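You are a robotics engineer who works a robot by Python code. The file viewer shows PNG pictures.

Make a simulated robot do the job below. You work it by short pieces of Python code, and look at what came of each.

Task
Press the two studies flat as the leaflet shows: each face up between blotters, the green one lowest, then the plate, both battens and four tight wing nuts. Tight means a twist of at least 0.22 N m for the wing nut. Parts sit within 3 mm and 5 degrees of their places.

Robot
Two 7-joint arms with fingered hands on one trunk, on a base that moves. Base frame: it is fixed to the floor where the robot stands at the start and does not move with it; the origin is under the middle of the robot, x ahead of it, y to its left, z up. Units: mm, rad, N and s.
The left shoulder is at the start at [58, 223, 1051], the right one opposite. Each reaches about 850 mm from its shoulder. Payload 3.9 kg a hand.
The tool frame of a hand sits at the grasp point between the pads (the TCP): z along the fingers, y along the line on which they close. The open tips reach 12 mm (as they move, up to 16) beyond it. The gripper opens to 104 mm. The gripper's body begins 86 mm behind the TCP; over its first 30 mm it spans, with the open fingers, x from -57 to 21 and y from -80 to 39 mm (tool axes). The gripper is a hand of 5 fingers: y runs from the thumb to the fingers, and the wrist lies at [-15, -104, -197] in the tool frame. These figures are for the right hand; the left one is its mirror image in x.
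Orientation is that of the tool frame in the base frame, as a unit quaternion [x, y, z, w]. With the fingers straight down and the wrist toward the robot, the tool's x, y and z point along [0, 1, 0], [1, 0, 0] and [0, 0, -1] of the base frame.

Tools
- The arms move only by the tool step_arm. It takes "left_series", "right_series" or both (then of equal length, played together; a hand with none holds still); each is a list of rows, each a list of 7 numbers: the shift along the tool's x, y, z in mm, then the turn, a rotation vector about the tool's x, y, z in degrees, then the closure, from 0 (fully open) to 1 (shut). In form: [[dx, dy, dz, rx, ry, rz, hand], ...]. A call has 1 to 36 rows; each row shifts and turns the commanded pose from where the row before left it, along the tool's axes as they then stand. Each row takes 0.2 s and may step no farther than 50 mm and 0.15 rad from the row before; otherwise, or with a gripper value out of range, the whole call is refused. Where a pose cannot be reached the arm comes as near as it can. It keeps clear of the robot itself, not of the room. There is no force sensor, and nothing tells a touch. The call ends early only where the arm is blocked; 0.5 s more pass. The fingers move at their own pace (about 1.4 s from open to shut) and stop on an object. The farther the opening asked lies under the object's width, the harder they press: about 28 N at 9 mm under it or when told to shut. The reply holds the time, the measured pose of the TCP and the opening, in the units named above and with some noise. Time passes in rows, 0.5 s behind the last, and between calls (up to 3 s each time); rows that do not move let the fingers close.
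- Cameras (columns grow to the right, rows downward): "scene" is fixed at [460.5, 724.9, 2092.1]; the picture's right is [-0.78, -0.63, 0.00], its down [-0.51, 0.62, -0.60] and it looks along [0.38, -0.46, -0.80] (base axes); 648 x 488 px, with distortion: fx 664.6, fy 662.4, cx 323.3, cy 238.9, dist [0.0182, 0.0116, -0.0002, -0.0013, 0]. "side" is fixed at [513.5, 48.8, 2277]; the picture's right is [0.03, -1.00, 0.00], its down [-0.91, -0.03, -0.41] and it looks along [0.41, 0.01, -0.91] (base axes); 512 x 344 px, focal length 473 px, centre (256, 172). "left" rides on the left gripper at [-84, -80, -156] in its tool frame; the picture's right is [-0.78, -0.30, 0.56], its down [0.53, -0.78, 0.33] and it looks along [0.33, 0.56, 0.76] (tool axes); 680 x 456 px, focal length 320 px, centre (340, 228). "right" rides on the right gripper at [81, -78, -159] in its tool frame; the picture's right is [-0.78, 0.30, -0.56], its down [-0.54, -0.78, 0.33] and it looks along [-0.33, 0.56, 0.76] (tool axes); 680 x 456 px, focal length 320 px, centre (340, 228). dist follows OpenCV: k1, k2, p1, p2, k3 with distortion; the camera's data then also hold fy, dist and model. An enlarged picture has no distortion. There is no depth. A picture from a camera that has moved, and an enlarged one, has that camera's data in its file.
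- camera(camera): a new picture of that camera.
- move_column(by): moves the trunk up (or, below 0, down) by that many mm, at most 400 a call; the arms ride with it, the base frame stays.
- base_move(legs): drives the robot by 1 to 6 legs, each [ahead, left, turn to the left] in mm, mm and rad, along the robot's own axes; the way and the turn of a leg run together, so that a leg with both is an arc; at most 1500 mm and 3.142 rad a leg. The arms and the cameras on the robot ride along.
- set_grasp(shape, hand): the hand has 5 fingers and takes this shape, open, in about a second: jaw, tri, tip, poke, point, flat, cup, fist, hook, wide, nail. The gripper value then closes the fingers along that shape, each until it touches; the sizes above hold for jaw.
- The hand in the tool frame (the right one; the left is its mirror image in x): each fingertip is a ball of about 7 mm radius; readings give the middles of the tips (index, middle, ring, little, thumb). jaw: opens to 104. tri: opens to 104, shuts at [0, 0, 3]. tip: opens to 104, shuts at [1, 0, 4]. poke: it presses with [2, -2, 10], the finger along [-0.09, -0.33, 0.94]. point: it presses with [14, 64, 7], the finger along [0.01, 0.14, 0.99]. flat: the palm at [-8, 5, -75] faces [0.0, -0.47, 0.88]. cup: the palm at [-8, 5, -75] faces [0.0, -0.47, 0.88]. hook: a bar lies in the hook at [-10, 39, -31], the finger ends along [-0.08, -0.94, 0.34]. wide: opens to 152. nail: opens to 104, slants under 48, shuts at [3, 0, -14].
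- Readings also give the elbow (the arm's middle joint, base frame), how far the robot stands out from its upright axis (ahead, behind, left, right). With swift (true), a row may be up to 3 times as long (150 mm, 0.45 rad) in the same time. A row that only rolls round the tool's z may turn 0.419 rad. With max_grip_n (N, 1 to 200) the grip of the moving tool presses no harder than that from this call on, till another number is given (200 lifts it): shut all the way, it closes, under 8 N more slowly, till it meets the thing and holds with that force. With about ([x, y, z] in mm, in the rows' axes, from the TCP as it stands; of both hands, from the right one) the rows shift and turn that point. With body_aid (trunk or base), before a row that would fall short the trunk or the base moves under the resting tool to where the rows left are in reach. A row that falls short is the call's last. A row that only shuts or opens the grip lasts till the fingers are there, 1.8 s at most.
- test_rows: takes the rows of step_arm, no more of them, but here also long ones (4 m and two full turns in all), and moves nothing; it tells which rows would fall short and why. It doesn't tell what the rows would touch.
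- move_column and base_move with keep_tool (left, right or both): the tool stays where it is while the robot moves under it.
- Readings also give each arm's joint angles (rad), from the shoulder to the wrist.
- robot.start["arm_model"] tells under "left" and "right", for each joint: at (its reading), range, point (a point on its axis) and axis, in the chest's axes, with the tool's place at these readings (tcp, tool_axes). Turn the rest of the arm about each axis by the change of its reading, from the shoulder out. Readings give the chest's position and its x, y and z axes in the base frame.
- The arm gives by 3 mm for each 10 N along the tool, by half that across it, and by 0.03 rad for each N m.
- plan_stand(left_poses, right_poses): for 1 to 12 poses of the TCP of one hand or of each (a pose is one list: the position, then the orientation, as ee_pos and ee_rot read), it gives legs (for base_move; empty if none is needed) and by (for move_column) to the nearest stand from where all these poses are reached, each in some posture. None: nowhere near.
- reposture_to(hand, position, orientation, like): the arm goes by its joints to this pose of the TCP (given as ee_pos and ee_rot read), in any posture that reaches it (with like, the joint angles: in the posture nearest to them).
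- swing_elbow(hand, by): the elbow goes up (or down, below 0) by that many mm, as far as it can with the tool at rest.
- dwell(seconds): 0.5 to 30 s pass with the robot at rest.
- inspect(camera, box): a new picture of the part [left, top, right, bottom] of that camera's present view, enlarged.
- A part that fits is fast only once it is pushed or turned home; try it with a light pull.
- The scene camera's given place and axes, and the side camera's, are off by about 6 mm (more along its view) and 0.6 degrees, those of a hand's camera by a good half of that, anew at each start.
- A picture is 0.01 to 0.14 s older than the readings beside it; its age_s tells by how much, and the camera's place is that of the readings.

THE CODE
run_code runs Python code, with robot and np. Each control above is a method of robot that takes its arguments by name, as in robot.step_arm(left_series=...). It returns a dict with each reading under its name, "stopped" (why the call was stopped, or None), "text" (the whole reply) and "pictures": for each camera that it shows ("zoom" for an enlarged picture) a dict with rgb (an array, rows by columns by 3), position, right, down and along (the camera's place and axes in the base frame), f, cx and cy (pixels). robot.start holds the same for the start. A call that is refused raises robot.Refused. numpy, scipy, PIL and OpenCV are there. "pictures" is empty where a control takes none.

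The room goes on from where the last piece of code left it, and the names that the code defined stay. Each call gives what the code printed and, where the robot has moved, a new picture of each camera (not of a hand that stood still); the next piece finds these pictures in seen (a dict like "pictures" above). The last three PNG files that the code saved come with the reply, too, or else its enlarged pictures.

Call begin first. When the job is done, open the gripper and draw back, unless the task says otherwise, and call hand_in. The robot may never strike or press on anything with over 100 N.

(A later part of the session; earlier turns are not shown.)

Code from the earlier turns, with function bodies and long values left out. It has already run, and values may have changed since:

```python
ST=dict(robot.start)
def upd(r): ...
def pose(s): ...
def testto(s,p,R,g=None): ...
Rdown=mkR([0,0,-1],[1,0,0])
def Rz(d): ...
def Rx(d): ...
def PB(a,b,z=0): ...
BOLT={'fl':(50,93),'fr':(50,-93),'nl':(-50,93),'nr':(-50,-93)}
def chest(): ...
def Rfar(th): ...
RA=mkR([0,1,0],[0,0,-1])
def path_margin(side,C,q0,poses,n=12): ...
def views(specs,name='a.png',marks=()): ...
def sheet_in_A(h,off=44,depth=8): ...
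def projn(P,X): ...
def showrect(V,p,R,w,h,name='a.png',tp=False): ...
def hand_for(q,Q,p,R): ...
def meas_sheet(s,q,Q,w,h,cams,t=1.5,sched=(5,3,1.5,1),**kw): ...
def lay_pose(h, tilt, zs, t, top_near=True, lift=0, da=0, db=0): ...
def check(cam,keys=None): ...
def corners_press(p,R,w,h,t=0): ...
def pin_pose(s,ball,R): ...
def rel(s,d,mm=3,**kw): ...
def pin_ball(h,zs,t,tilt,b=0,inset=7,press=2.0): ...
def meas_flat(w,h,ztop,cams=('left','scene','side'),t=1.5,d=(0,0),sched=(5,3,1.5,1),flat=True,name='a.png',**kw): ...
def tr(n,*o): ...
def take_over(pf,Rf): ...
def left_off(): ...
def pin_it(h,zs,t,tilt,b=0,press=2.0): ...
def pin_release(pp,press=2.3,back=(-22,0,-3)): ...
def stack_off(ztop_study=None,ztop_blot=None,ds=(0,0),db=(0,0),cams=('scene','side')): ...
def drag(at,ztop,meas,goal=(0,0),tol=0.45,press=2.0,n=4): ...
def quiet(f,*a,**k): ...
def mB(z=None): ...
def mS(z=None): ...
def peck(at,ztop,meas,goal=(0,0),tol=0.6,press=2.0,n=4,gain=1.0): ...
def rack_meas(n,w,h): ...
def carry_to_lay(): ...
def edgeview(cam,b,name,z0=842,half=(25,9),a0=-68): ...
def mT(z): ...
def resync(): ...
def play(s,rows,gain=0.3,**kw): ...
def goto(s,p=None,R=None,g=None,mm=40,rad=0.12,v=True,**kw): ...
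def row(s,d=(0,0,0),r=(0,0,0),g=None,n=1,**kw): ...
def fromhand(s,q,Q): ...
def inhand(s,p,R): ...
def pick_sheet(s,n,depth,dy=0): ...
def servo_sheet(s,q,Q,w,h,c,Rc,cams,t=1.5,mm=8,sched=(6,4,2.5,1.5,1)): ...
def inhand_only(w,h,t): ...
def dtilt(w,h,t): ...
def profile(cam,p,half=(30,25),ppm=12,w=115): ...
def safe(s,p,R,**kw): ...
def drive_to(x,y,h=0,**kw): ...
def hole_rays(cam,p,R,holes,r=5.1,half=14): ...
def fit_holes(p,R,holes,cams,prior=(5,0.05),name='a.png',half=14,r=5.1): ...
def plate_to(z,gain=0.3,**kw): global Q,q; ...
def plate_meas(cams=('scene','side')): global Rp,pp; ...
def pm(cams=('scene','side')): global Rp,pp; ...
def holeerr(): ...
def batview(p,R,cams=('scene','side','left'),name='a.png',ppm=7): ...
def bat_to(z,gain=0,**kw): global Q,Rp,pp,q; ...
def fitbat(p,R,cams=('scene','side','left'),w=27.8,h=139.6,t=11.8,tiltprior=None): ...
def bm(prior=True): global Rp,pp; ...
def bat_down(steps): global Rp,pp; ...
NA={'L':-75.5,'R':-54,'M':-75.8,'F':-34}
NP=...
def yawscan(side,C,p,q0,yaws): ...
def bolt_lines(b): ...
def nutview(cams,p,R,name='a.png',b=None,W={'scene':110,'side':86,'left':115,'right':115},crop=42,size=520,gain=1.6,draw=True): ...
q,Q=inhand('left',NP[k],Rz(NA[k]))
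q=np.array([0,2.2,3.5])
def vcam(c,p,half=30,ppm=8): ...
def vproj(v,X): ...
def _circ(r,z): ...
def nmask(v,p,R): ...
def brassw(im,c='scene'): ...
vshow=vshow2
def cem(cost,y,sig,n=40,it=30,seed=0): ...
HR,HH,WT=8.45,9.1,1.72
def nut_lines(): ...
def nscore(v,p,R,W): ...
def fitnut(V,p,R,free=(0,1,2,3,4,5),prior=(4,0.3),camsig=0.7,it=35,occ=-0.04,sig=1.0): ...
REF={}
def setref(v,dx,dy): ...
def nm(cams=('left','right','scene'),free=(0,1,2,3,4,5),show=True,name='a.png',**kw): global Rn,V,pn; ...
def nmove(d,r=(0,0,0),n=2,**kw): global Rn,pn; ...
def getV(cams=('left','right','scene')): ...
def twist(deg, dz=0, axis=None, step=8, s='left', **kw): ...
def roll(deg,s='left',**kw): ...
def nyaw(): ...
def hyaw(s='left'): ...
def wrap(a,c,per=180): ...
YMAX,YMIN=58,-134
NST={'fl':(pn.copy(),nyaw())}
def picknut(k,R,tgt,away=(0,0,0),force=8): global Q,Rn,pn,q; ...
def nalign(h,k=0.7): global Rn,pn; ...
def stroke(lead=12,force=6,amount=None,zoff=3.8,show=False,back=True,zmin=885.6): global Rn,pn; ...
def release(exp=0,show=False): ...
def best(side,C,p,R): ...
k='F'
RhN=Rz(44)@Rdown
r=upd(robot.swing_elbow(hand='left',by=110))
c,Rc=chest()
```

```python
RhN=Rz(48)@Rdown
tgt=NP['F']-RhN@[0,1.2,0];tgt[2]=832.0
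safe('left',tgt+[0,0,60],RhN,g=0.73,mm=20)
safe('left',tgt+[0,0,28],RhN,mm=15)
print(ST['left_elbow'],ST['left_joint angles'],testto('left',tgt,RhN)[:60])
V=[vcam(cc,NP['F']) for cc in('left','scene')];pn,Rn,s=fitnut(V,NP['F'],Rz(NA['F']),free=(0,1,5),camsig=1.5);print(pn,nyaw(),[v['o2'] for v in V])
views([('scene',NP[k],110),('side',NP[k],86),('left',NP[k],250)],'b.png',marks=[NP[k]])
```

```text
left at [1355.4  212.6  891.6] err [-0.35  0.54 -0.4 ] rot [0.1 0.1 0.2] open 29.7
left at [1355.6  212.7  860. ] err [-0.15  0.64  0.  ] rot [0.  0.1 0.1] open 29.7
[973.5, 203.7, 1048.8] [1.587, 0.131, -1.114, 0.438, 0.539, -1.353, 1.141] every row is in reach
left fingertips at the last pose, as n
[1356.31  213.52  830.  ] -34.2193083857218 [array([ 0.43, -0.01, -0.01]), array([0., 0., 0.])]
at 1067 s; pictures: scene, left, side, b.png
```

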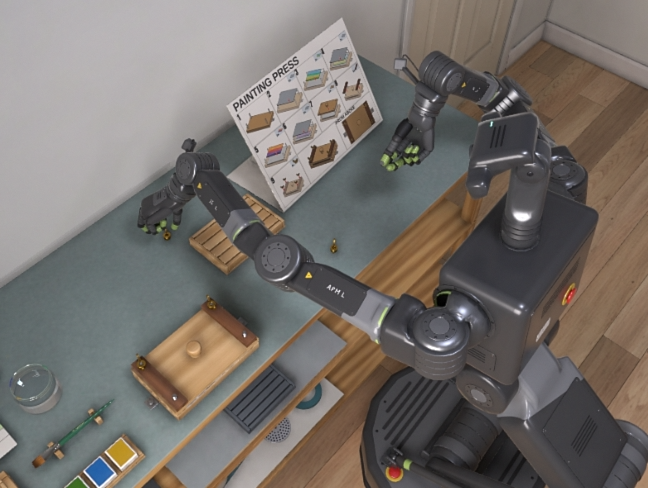

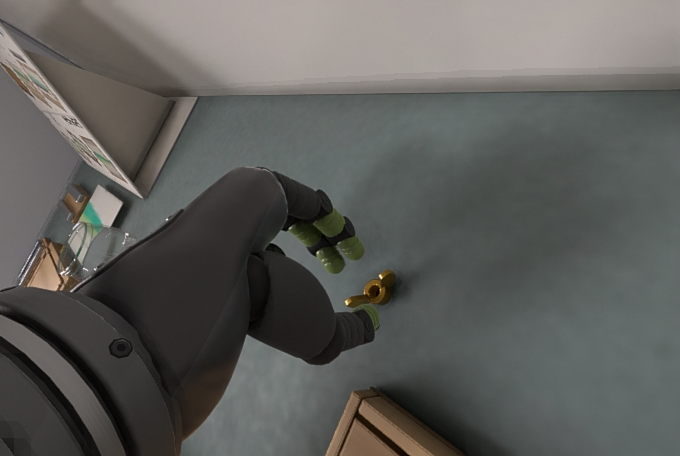

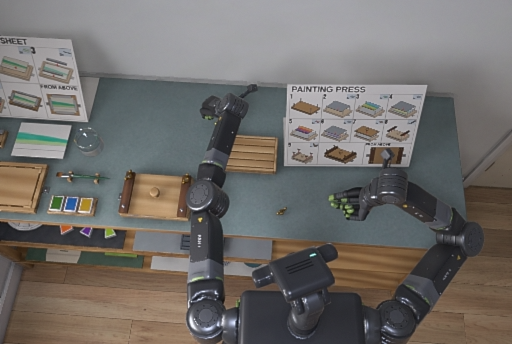

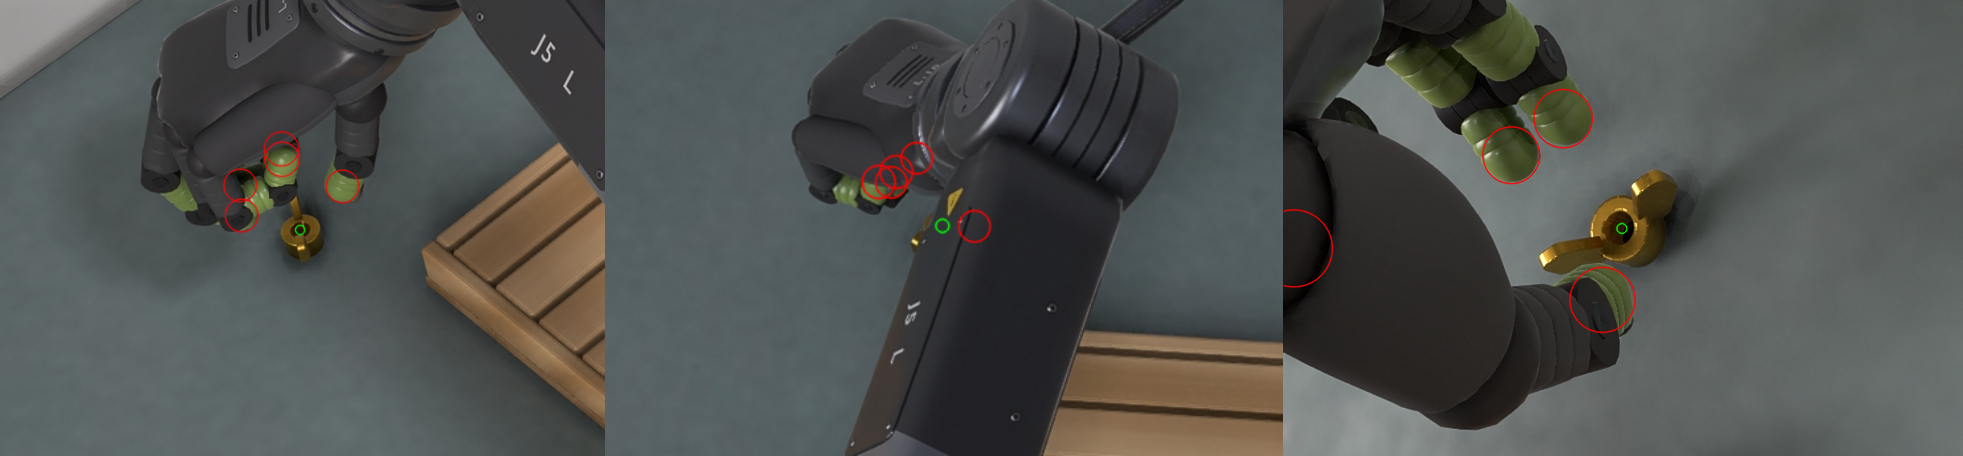

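```python
picknut('F',RhN,tgt,force=6);print(ST['left_elbow'])
```

```text
left at [1355.3  211.3  844.8] err [-0.45 -0.76  0.8 ] rot [0.  0.1 0.1] open 29.7
left at [1355.7  211.5  832.6] err [-0.05 -0.56  0.6 ] rot [0.  0.1 0.1] open 29.7
11.9 [[-8.8, 11.2, 2.5], [8.8, 12.3, 3.6], [24.6, -5.3, -62.0], [35.7, -7.5, -66.9], [0.2, -13.8, 2.6]]
12.0 [[-8.9, 10.5, 2.8], [8.2, 11.5, 2.5], [25.5, -4.6, -64.8], [37.3, -5.7, -69.5], [0.0, -13.3, 2.8]]
score 287.9331182533181 q [1.84 1.96 3.51] tilt [-4.19  1.99]
[976.6, 201.2, 1051.6]
at 1073 s; pictures: scene, left, side, a.png
```

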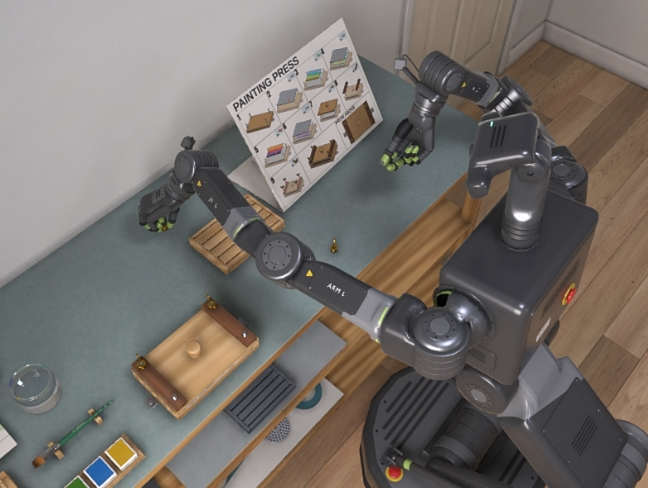

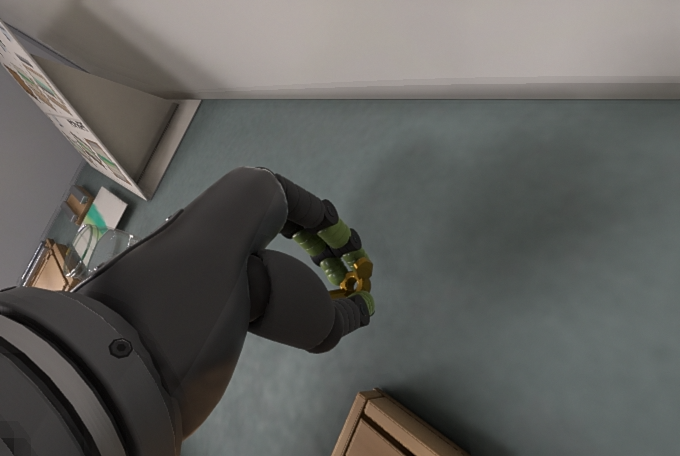

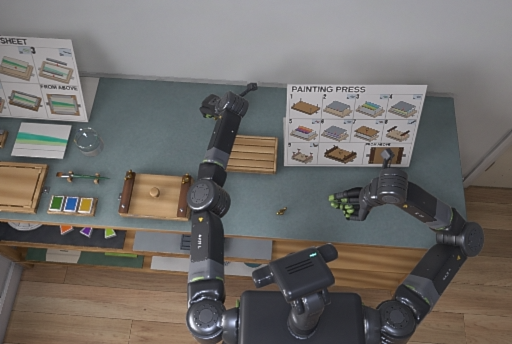

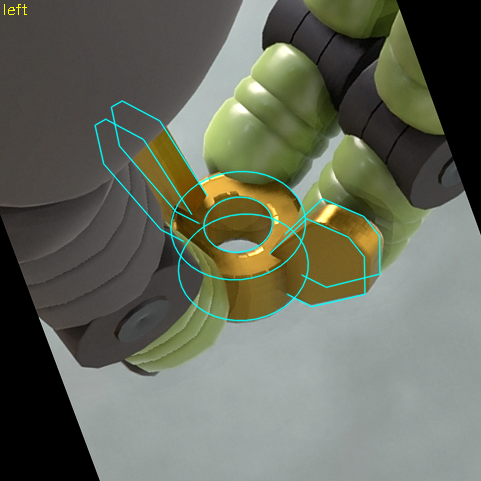

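```python
safe('left',np.array([1335,213,900.]),Rz(42)@Rdown,mm=15)
safe('left',np.array([1260,215,905.]),Rz(30)@Rdown,mm=25)
print(ST['left_elbow'],ST['left_opening'])
r=upd(robot.move_column(by=175));resync();print(ST['chest position'],pose('left')[0],pose('right')[0],ST['left_elbow'],ST['left_opening'])
assert not r.get('stopped')
drive_to(503,18,0);print(ST['left_opening'],pose('left')[0],pose('right')[0])
bk='nr';bp=PB(*BOLT[bk],882.1);AX=bp.copy();VC=bp+[0,0,10];REF.clear()
safe('right',np.array([930,20,1050.]),RA,mm=40)
safe('right',np.array([930,70,925.]),RA,mm=40);print(ST['right_elbow'])
RhS=Rz(50)@Rdown
safe('left',bp+[0,0,70],RhS,mm=30,rad=0.1)
safe('left',bp+[0,0,HH+12]-RhS@q,RhS,mm=12)
print(ST['left_joint angles'],ST['left_elbow'],ST["left joints allow a turn about the tool's z of"],ST['left_opening'])
pn,Rn=fromhand('left',q,Q);e=nm()
```

```text
left at [1333.4  212.3  901. ] err [-1.6 -0.7  1. ] rot [ 0.1 -0.4 -0.2] open 12.0
left at [1261.2  215.5  905.5] err [1.2 0.5 0.5] rot [-0.4  0.1 -0.3] open 12.0
[925.2, 345.5, 1016.6] 12.0
[575.0, -43.7, 1260.2] [1261.2  216.4 1080.3] [ 994.5 -147.7 1203.7] [905.4, 276.6, 1151.8] 11.8
robot [501.9, 22.4, 0.005] chest [475.5, 17.4, 1260.2]
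11.8 [1161.9  279.4 1080.8] [ 896.1  -83.6 1204.3]
right at [ 930.1   20.  1049. ] err [ 0.1  0.  -1. ] rot [ 0.  -0.2 -0.1] open 6.4
right at [927.9  68.8 924.1] err [-2.1 -1.2 -0.9] rot [-0.  -0.1 -0.1] open 6.4
[699.1, -347.4, 1030.8]
left at [1009.9  304.6  951. ] err [-0.55 -0.27 -1.1 ] rot [-0.1  0.1  0. ] open 9.2
left at [1009.8  301.4  905.8] err [-0.8  -0.79 -0.91] rot [ 0.3 -0.1 -0.1] open 8.5
[0.581, 0.508, -0.616, 1.7, 0.086, -1.773, 1.325] [685.6, 393.5, 1026.5] [4.014, -2.443] 8.5
nut bottom-bolt top [ 0.75 -3.55 10.81] tilt [0.3 5.2] yaw -26 score 536 inhand [-0.6  1.5  3.8] open 8.5 [None] hand-EST [-0.6 -0.6 -0.6]
at 1087 s; pictures: scene, right, left, side, a.png
```

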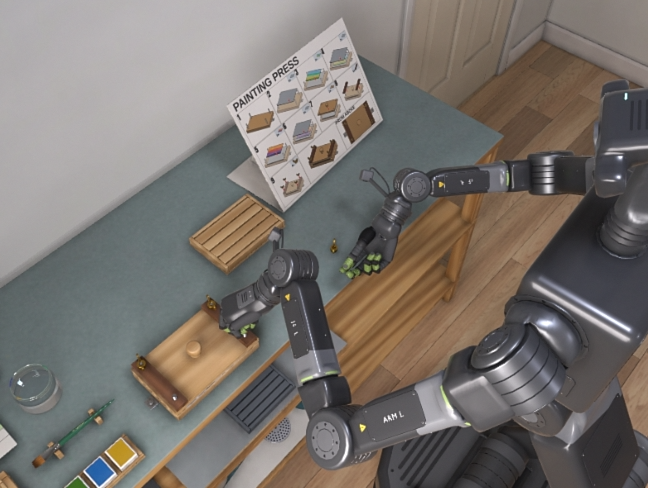

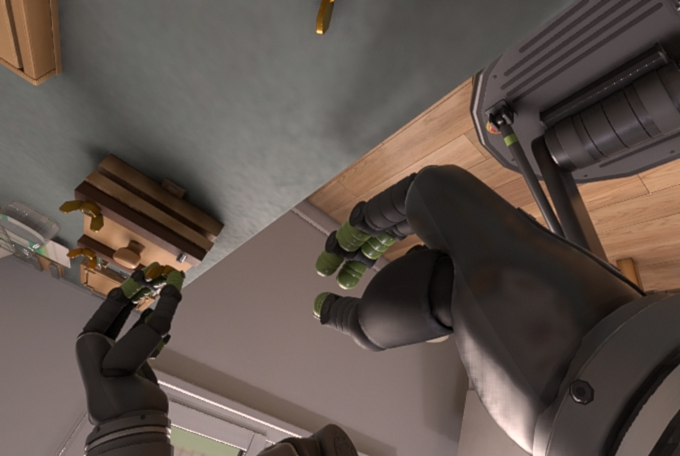

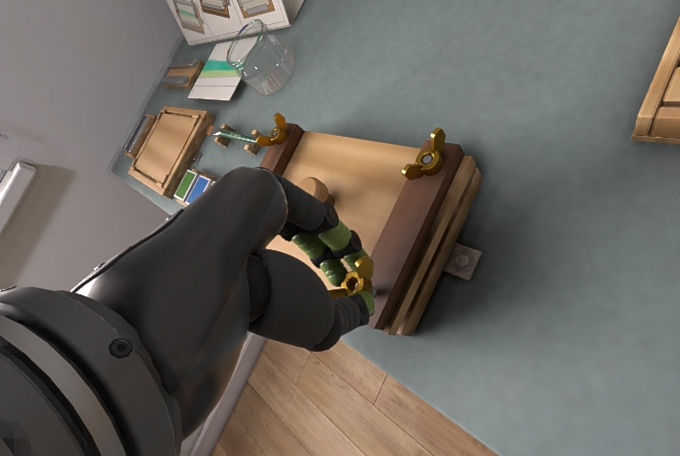

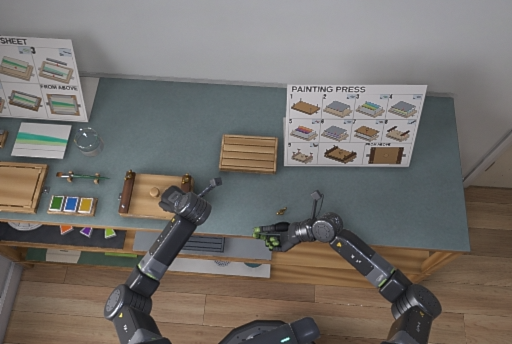

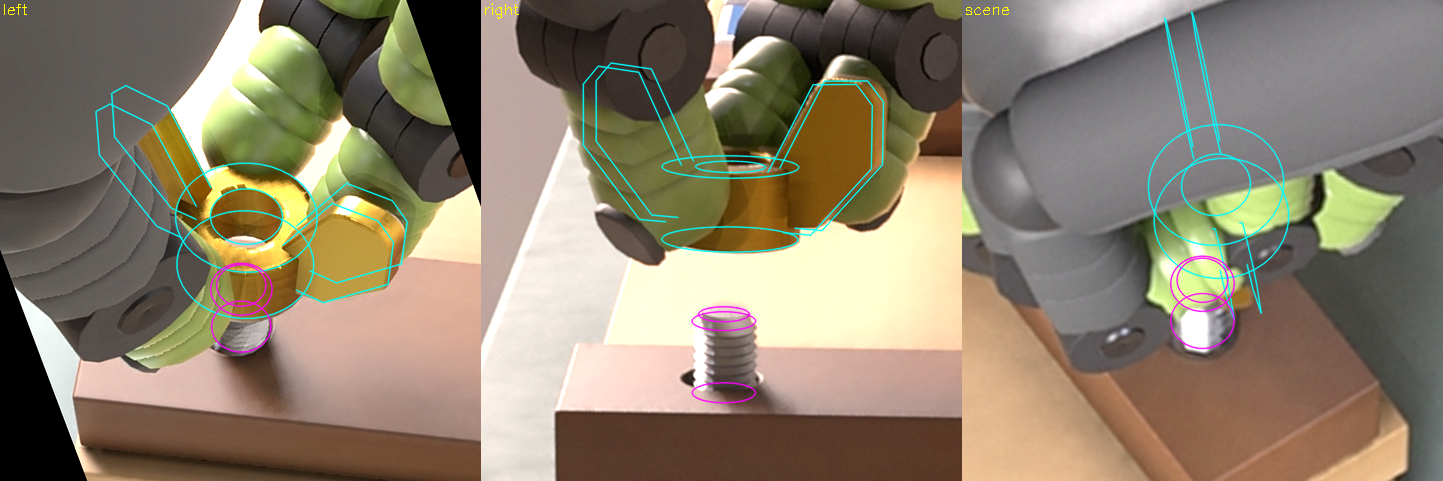

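```python
v=V[1];o=np.array([v['o2']@v['ex'],v['o2']@v['ey']]);print(o);REF.update(off=o+[0.15,-0.1])
e=nm(show=False)
nalign(4.0,k=0.7);e=nm()
```

```text
[ 0.3  -0.34]
nut bottom-bolt top [ 0.8  -3.52 10.66] tilt [0.2 5.5] yaw -26 score 539 inhand [-0.6  1.5  4. ] open 8.5 [[0.0, 0.0, 0.0]] hand-EST [-0.6 -0.6 -0.6]
nut bottom-bolt top [0.95 0.57 4.81] tilt [-2.  1.] yaw -28 score 496 inhand [-0.1  1.8  3.6] open 8.5 [[0.1, -0.1, 0.0]] hand-EST [ 0.3 -0.5 -0.3]
at 1088 s; pictures: scene, right, left, side, a.png
```

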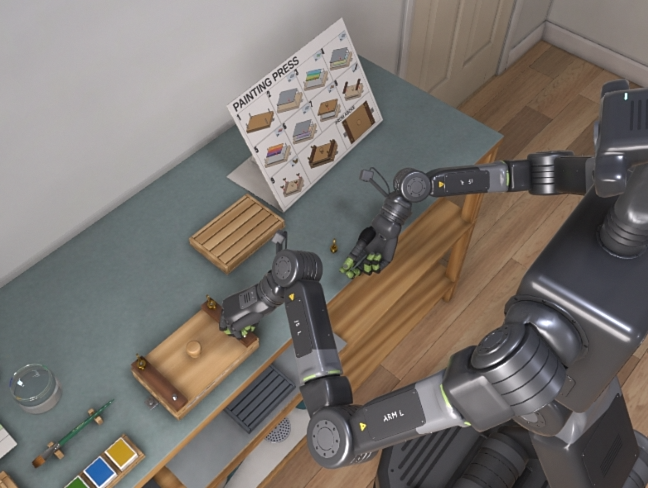

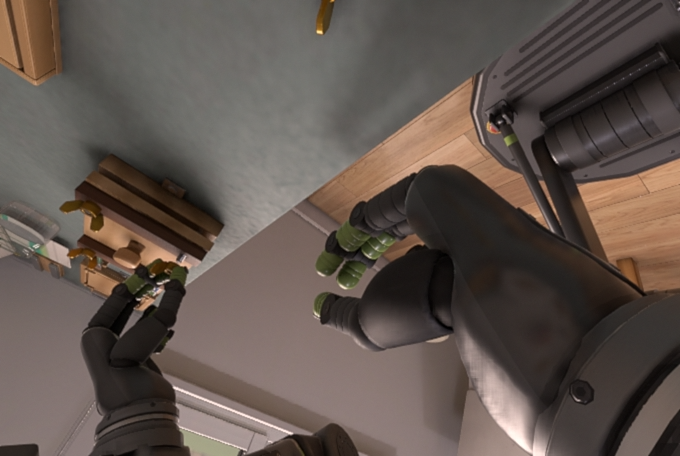

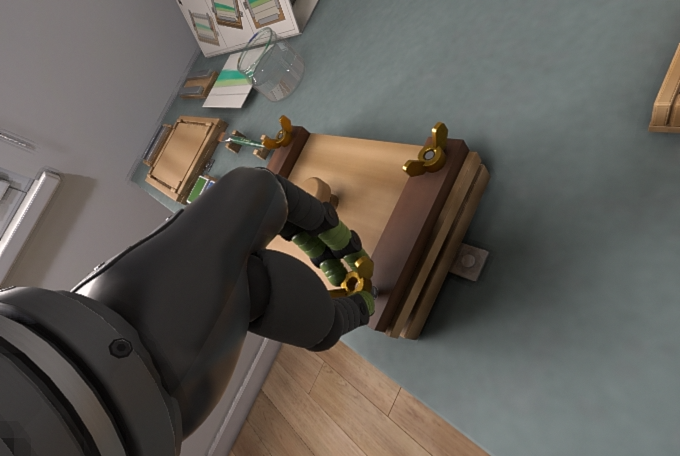

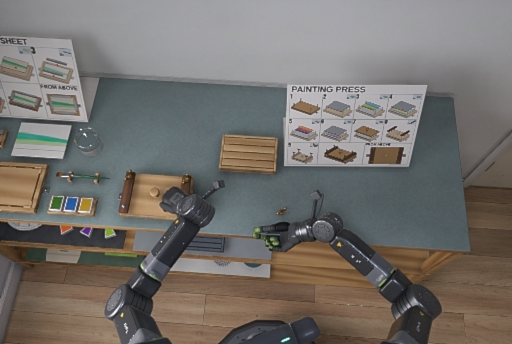

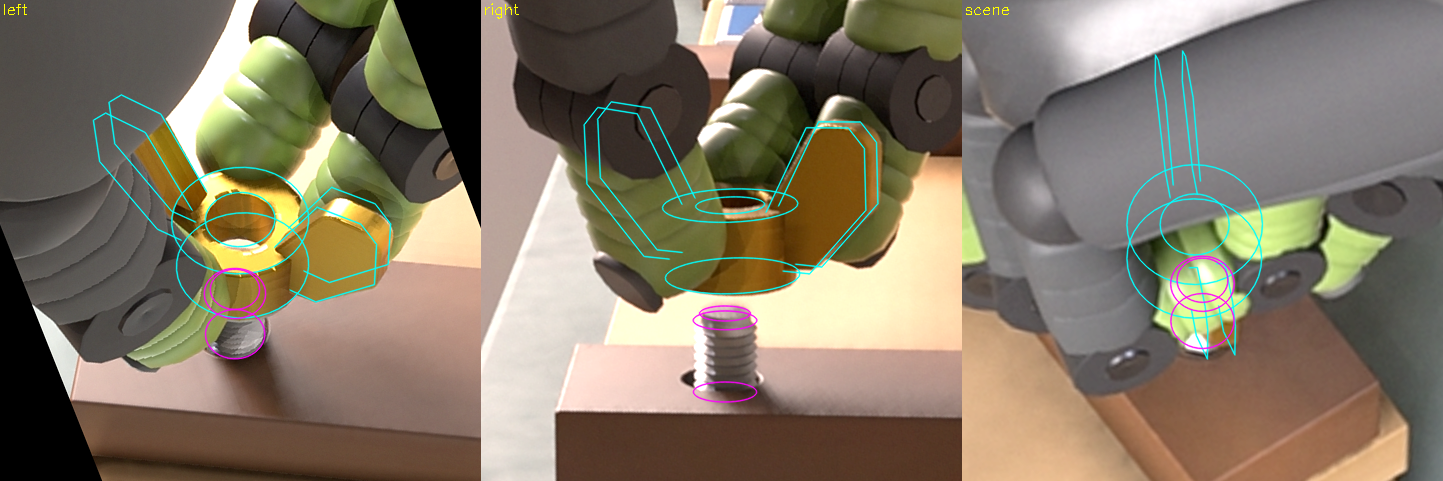

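```python
def seat():
    global e
    nmove([-e[0]*0.8,-e[1]*0.7,1.3-e[2]],n=2);e=nm(show=False)
    nmove([-e[0]*0.6,-e[1]*0.5,-1.2-e[2]],n=2);e=nm(name='b.png')
    nmove([0,0,-1.7],n=2);e=nm(show=False)
    if e[2]<-1.7:
        nmove([0,0,-(4.7+e[2])],n=2);e=nm()
    else: nm()
    print(ST['left_fingertips'])
seat()
```

```text
nut bottom-bolt top [-0.58 -0.02  1.64] tilt [ 2.  -0.8] yaw -23 score 496 inhand [-0.8  0.7  4.2] open 8.5 [[-0.0, -0.0, 0.0]] hand-EST [0.3 0.2 0.7]
nut bottom-bolt top [-0.17  1.33 -1.43] tilt [0.9 0.2] yaw -25 score 481 inhand [-0.1  2.1  3.8] open 8.5 [[-0.0, -0.1, 0.0]] hand-EST [-0.1  0.2  0.1]
nut bottom-bolt top [-0.2   0.85 -3.06] tilt [1.4 1. ] yaw -25 score 474 inhand [-0.5  2.   4.6] open 8.5 [[-0.0, -0.1, 0.0]] hand-EST [-0.3  0.2  0.9]
nut bottom-bolt top [ 0.97 -0.24 -4.37] tilt [-2.6 -0. ] yaw -27 score 467 inhand [-0.9  1.   3.5] open 10.4 [[0.1, -0.0, -0.2]] hand-EST [0.5 0.  0.2]
[[-7.7, 11.5, 2.0], [9.2, 10.8, 4.3], [25.5, -5.2, -62.3], [36.3, -7.0, -68.4], [-0.7, -12.9, 3.5]]
at 1091 s; pictures: scene, right, left, side, b.png, a.png
```

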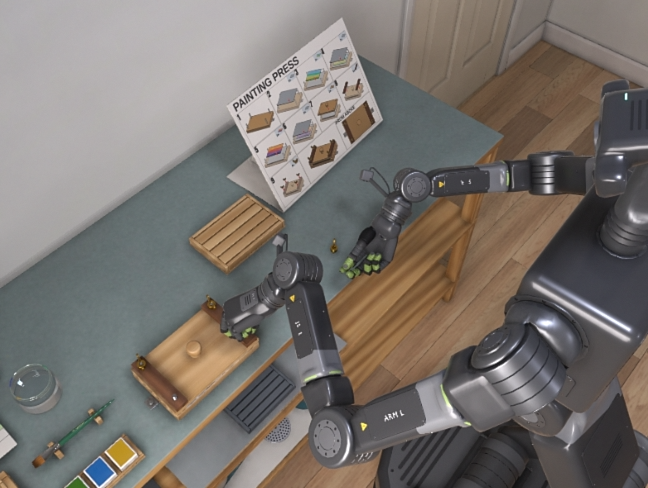

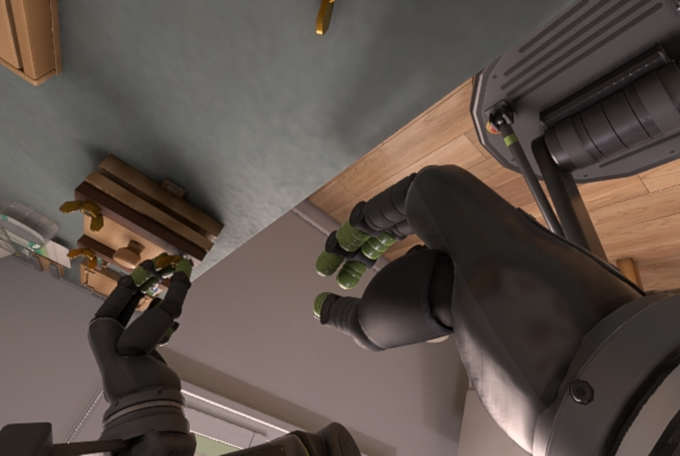

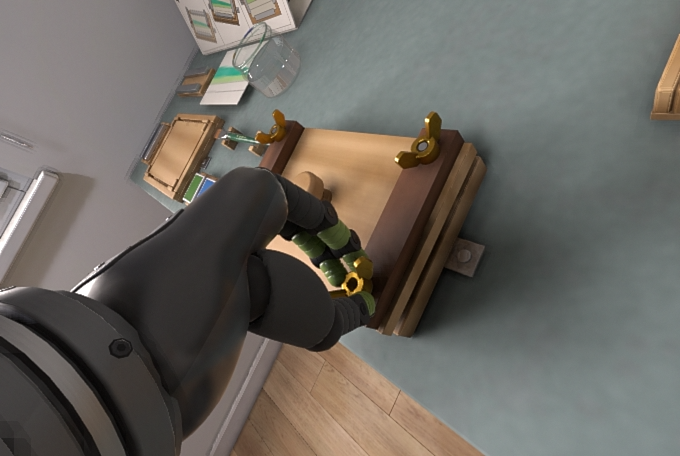

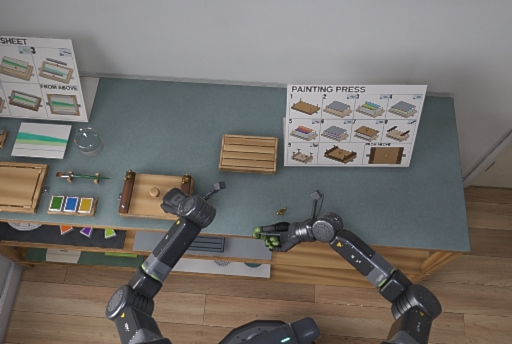

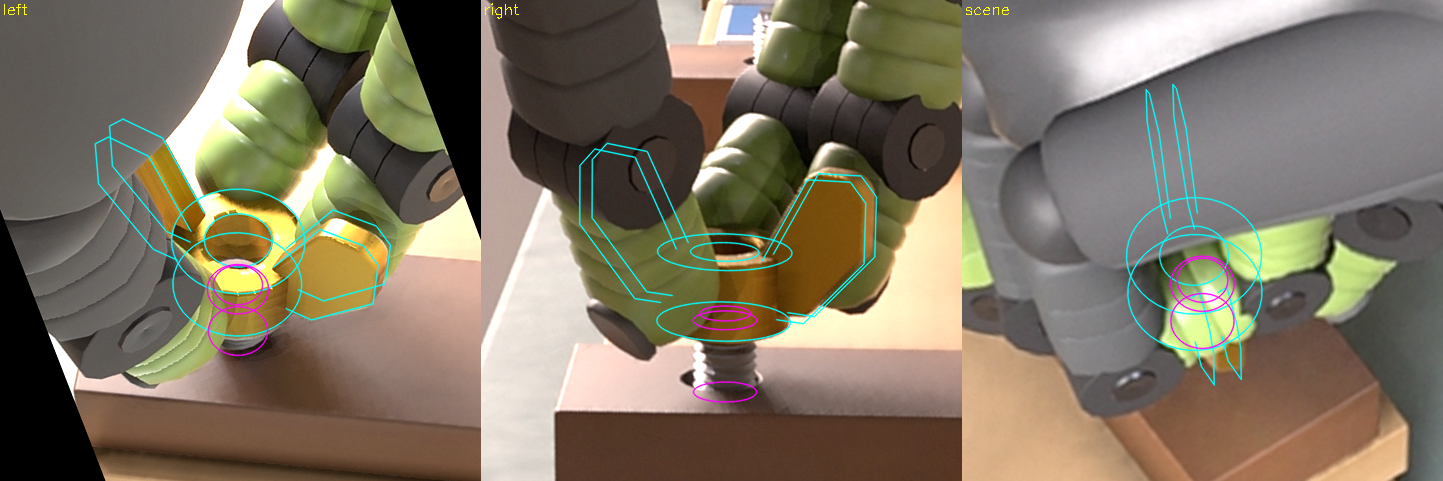

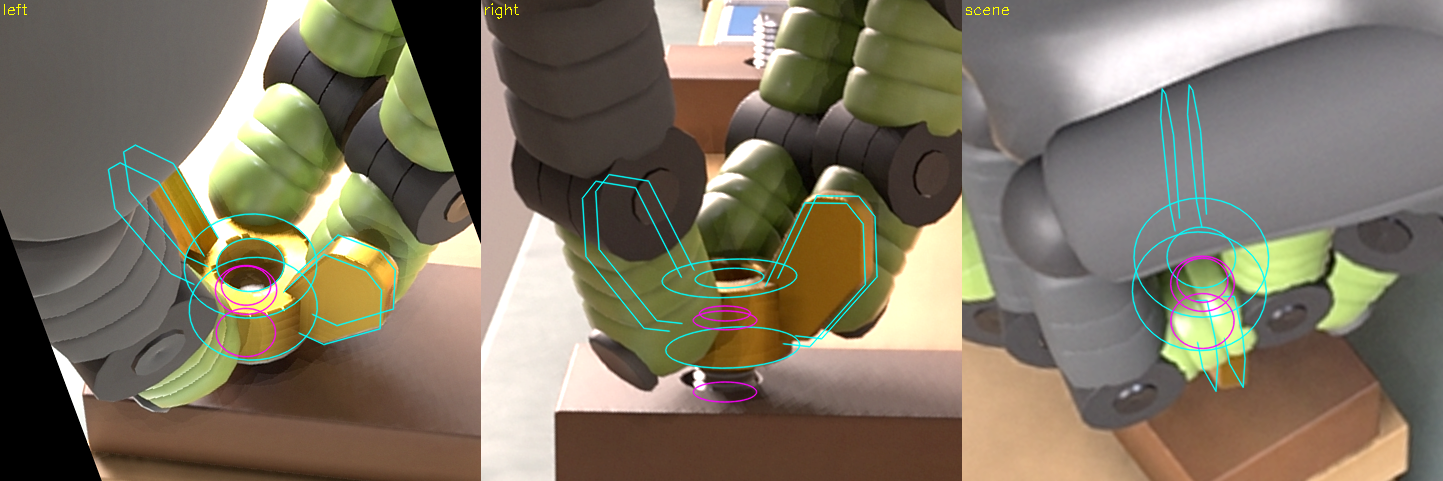

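```python
a=hyaw()-YMIN
twist(-a,dz=-0.8);Rn=Rz(nyaw()-a);print(ST['left_elbow']);e=release(a,show=True)
for i in range(3):
    z0=e[2];e=stroke(show=(i==2))
    if z0-e[2]<0.05: nm();break
```

```text
[804.5, 350.0, 1149.2]
nut bottom-bolt top [ 0.1   0.32 -5.09] tilt [-0.5 -0.3] yaw 162 score 791 inhand [ 1.4 -1.5 31.5] open 30.9 [[-0.3, 0.5, 0.2]] hand-EST [ 0.3 -0.2  0. ]
  turned 171
stroke from 58 by 192 open 8.5->6.6 lag 0.1 [[-9.2, 11.0, 4.9], [8.8, 12.2, 2.3], [-0.6, -11.4, 2.8]]
nut bottom-bolt top [ 0.2   0.23 -5.7 ] tilt [-0.6 -0.1] yaw -28 score 774 inhand [ 0.9 -0.7 33.5] open 31.6 [[-0.1, 0.4, 0.1]] hand-EST [ 0.1 -0.2  0.4]
  turned 190
stroke from 50 by 184 open 8.6->9.5 lag 0.3 [[-9.0, 10.5, 3.6], [8.1, 10.6, 3.9], [0.1, -13.1, 2.6]]
nut bottom-bolt top [ 0.07  0.36 -6.26] tilt [-0.6 -0.4] yaw 155 score 785 inhand [-0.3 -0.3 32.9] open 34.4 [[-0.1, 0.3, 0.3]] hand-EST [-0.2  0.   0.3]
  turned 176
stroke from 53 by 187 open 10.2->9.9 lag -0.2 [[-9.0, 10.9, 4.4], [9.0, 10.1, 4.3], [-0.3, -12.9, 3.8]]
nut bottom-bolt top [ 0.35  0.16 -6.93] tilt [-0.6 -0.6] yaw -25 score 797 inhand [ 0.6 -0.6 32.9] open 33.0 [[-0.1, 0.4, 0.0]] hand-EST [ 0.2 -0.2  0.4]
  turned 180
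at 1147 s; pictures: scene, right, left, side, a.png
```

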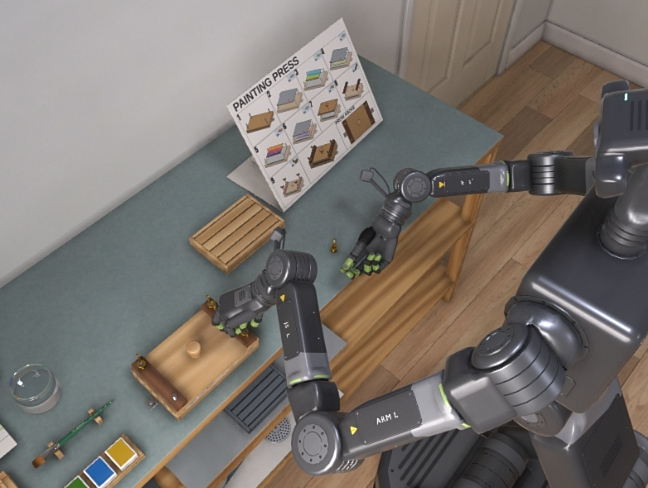

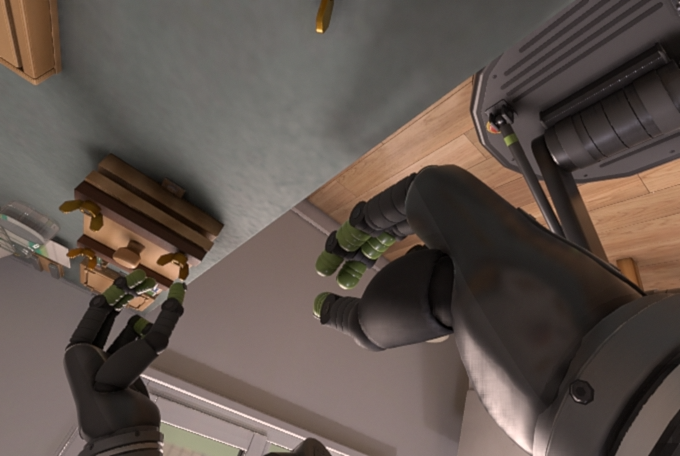

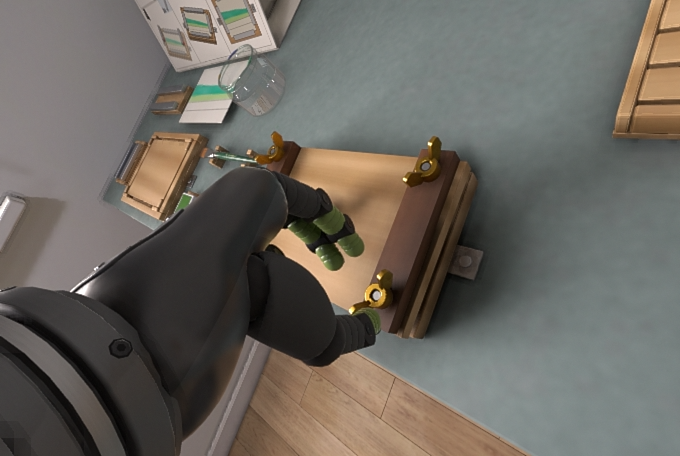

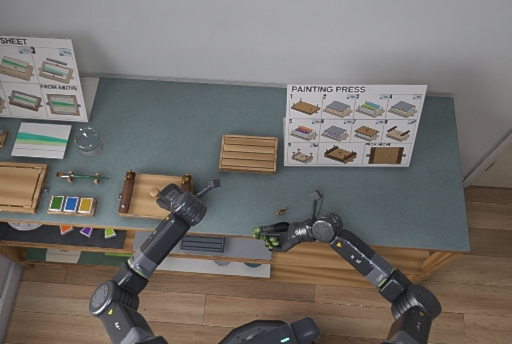

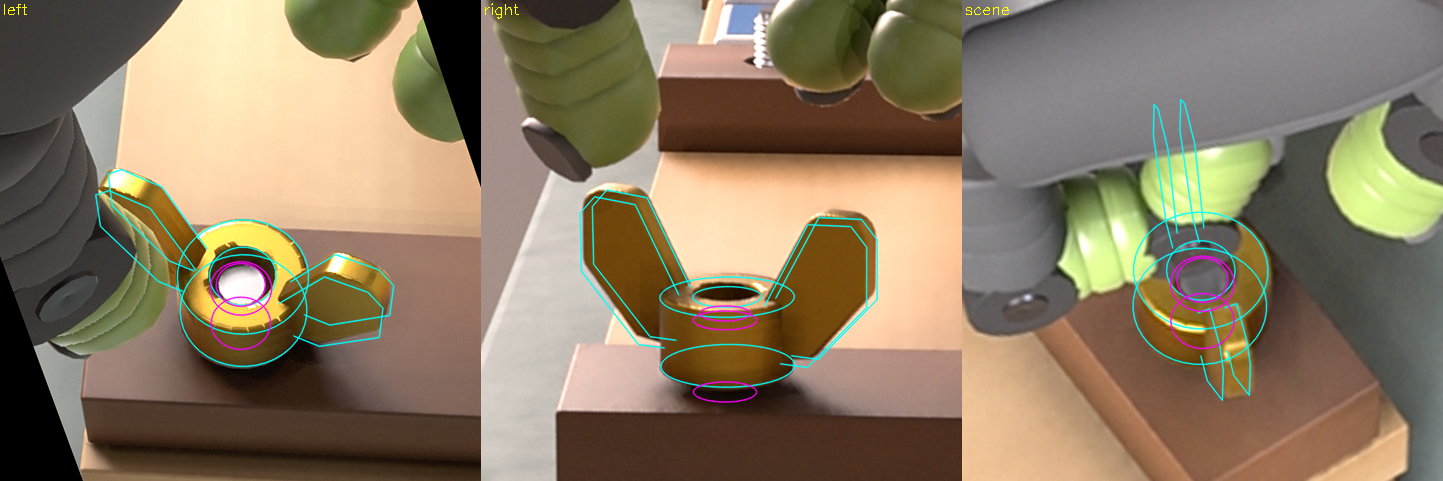

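```python
for i in range(3):
    z0=e[2];e=stroke(show=(i==2),zmin=886.8)
    if z0-e[2]<0.05: nm();break
NST['nr']=(pn.copy(),nyaw())
```

```text
stroke from 53 by 187 open 7.7->7.5 lag -0.3 [[-9.5, 11.0, 3.9], [9.2, 9.1, 5.8], [0.0, -12.6, 2.8]]
nut bottom-bolt top [ 0.02  0.29 -7.47] tilt [-0.6 -0.3] yaw 155 score 775 inhand [ 1.3  0.1 33.5] open 32.3 [[-0.1, 0.2, 0.4]] hand-EST [ 0.  -0.3  0.5]
  turned 181
stroke from 53 by 187 open 8.3->9.6 lag -0.0 [[-9.6, 9.6, 4.6], [8.9, 10.1, 3.4], [0.3, -12.7, 3.0]]
nut bottom-bolt top [ 0.11  0.17 -8.08] tilt [-0.4 -0.2] yaw -27 score 766 inhand [-0.7 -1.2 32.3] open 31.7 [[0.0, 0.4, 0.1]] hand-EST [-0.1  0.2  0. ]
  turned 182
stroke from 51 by 185 open 8.7->8.0 lag 0.1 [[-9.6, 11.1, 3.9], [9.2, 10.1, 3.7], [0.6, -13.3, 2.9]]
nut bottom-bolt top [-0.05  0.23 -8.66] tilt [-0.5 -0.2] yaw 153 score 749 inhand [-0.4 -0.4 30.4] open 32.6 [[-0.1, 0.3, 0.2]] hand-EST [-0.4  0.1 -0.8]
  turned 179
at 1191 s; pictures: scene, right, side, a.png
```

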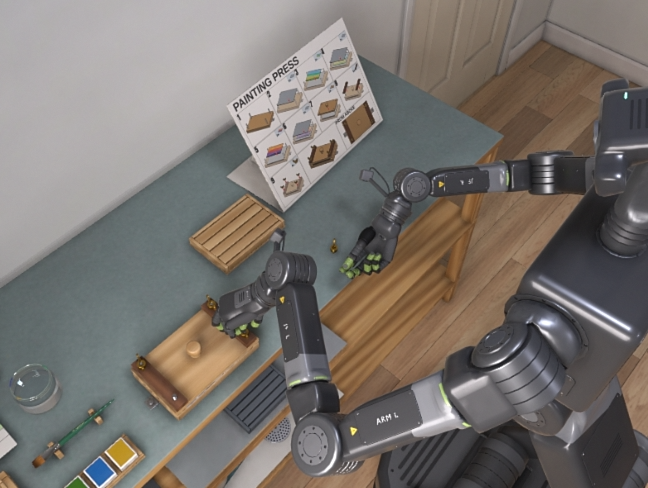

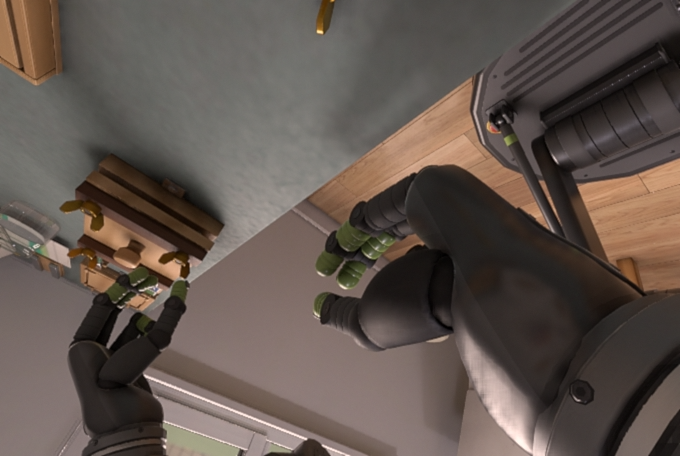

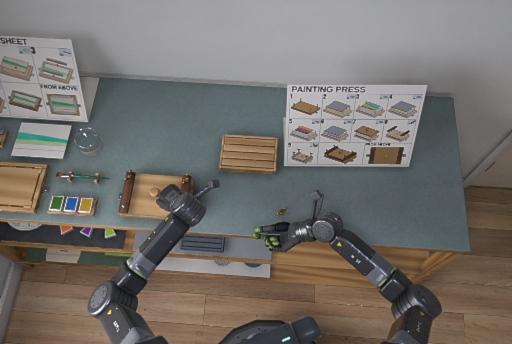

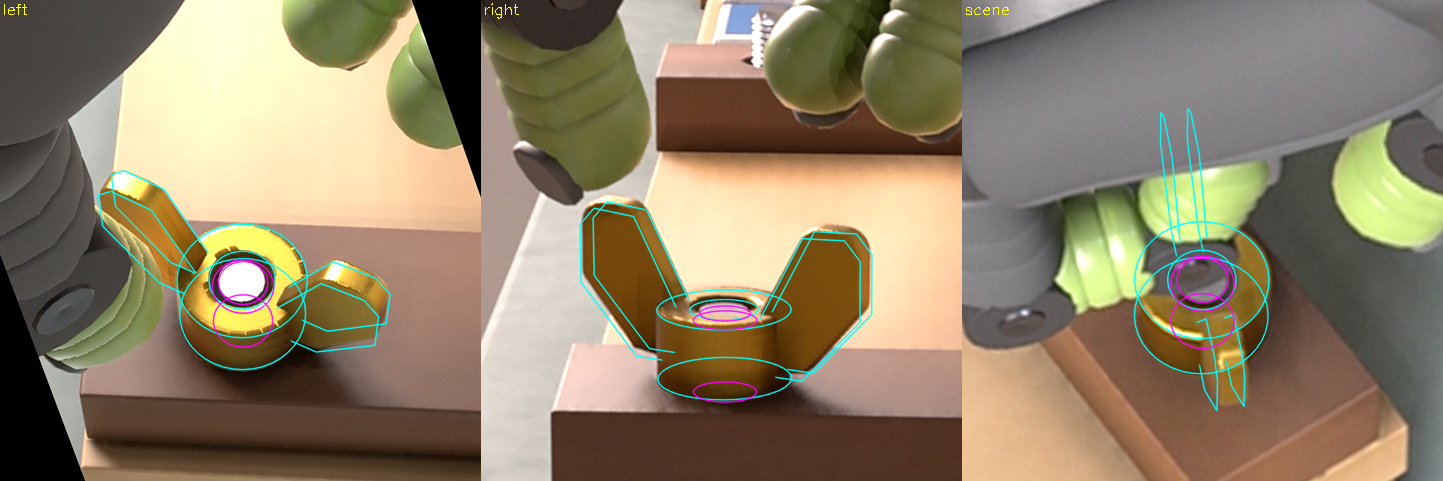

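```python
row('left',d=(0,0,70),n=3)
safe('right',np.array([900,-100,1050.]),RA)
safe('right',np.array([860,-260,1100.]),Rz(-10)@Rx(-30)@RA)
k='R';RhN=Rz(32)@Rdown
tgt=NP['R']-RhN@[0,1.2,0];tgt[2]=832.0
safe('left',np.array([1020,150,950.]),RhN,g=0.73)
safe('left',tgt+[0,0,80],RhN,mm=30)
safe('left',tgt+[0,0,28],RhN,mm=15)
print(ST['left_elbow'],ST['left_joint angles'],testto('left',tgt,RhN)[:60])
V=[vcam(cc,NP['R']) for cc in('left','scene','side')];pn,Rn,s=fitnut(V,NP['R'],Rz(NA['R']),free=(0,1,5),camsig=1.5);print(pn,nyaw(),[v['o2'] for v in V]);vshow(V,pn,Rn)
```

```text
right at [ 901.3  -99.9 1050.1] err [1.3 0.1 0.1] rot [ 0.2 -0.2 -0.2] open 6.4
right at [ 859.7 -260.2 1099.7] err [-0.3 -0.2 -0.3] rot [0.3 0.2 0.4] open 6.4
left at [1021.5  149.5  949.2] err [ 1.5 -0.5 -0.8] rot [-0.   0.2 -0.2] open 27.9
left at [1026.6  -12.1  911.3] err [ 0.42 -1.31 -0.7 ] rot [ 0.   0.3 -0.1] open 28.0
left at [1026.8   -9.4  860.7] err [0.62 1.39 0.7 ] rot [ 0.4 -0.1 -0.3] open 28.0
[783.7, 215.5, 1076.8] [0.953, -0.026, -1.311, 1.175, 0.253, -1.621, 1.663] every row is in reach
left fingertips at the last pose, as n
[1027.11   -9.48  830.  ] -52.415720597097554 [array([ 1.21, -1.18, -0.5 ]), array([0., 0., 0.]), array([0., 0., 0.])]
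at 1201 s; pictures: scene, right, left, side, a.png
```

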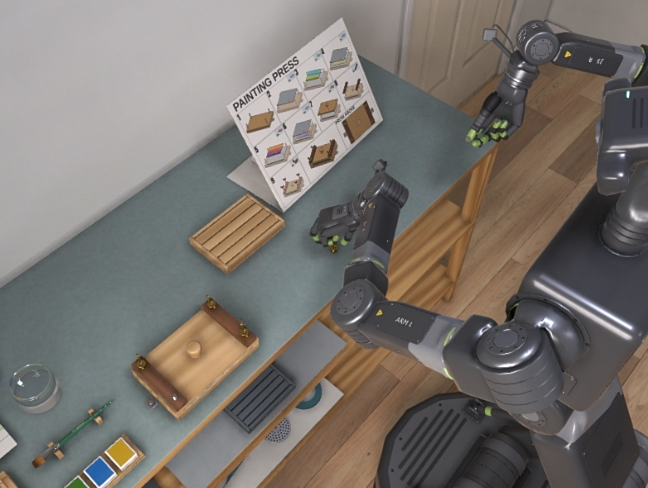

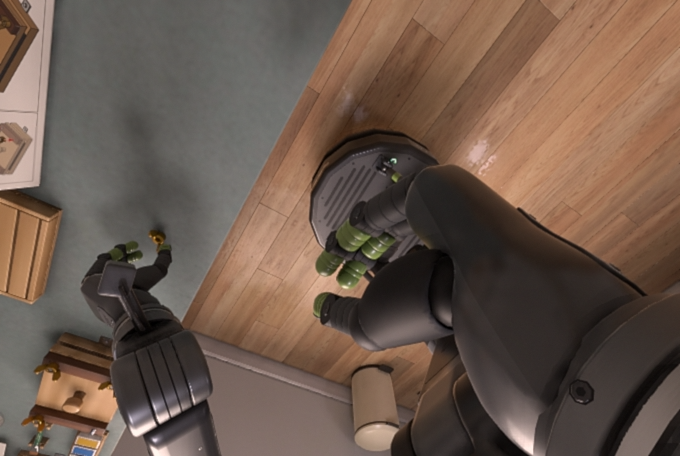

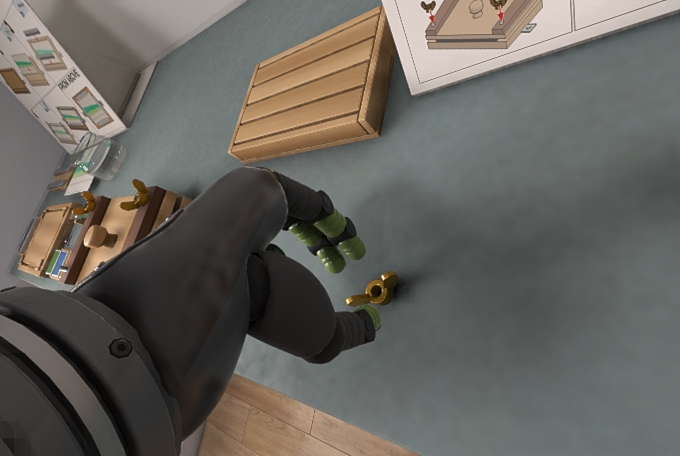

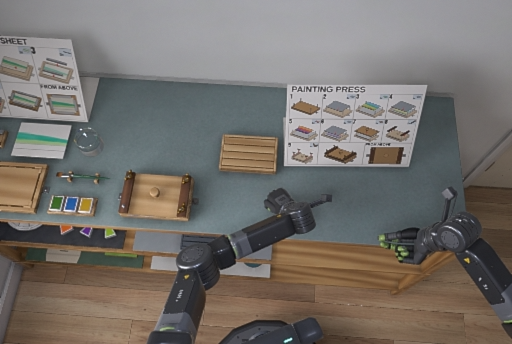

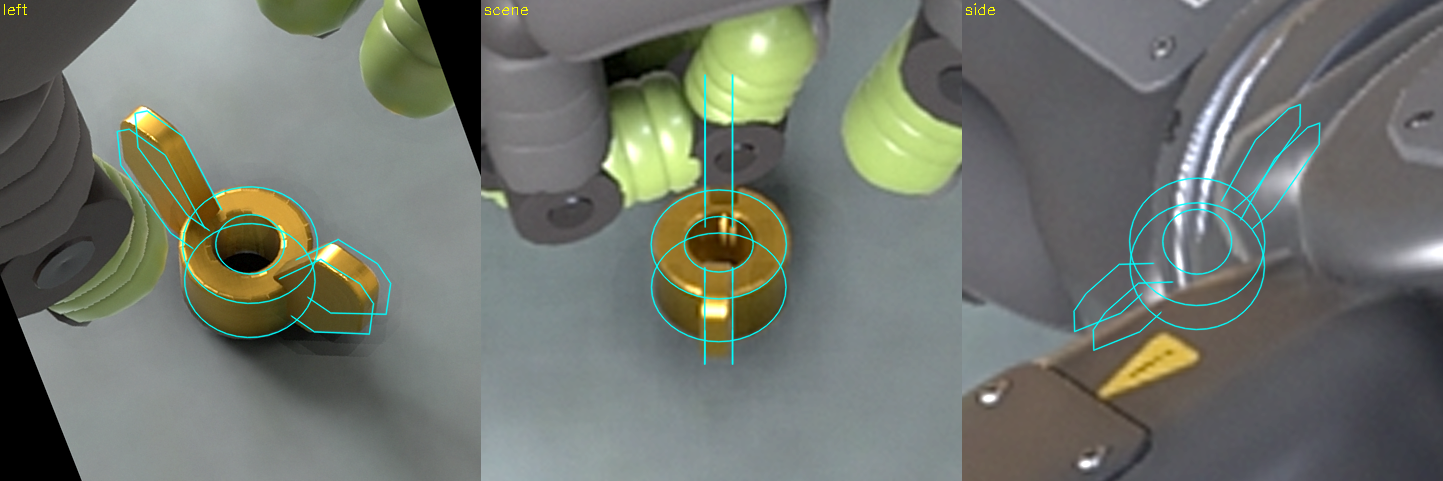

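```python
picknut('R',RhN,tgt,force=6);print(ST['left_elbow'])
```

```text
left at [1025.2  -10.2  844.1] err [-0.98  0.59  0.1 ] rot [ 0.4 -0.1 -0.3] open 28.0
left at [1026.8  -10.1  832.2] err [0.62 0.69 0.2 ] rot [-0.3 -0.2  0.4] open 28.0
8.1 [[-8.9, 10.5, 3.9], [8.9, 10.1, 4.1], [25.0, -7.4, -60.3], [35.0, -7.7, -66.5], [0.0, -15.2, 3.1]]
7.4 [[-7.8, 8.6, 3.8], [9.3, 10.2, 4.6], [25.4, -5.9, -65.3], [37.4, -5.6, -70.0], [0.0, -14.0, 2.9]]
score 241.4180350065544 q [0.07 1.59 4.21] tilt [-3.18  2.94]
[800.5, 219.1, 1102.1]
at 1206 s; pictures: scene, left, side, a.png
```

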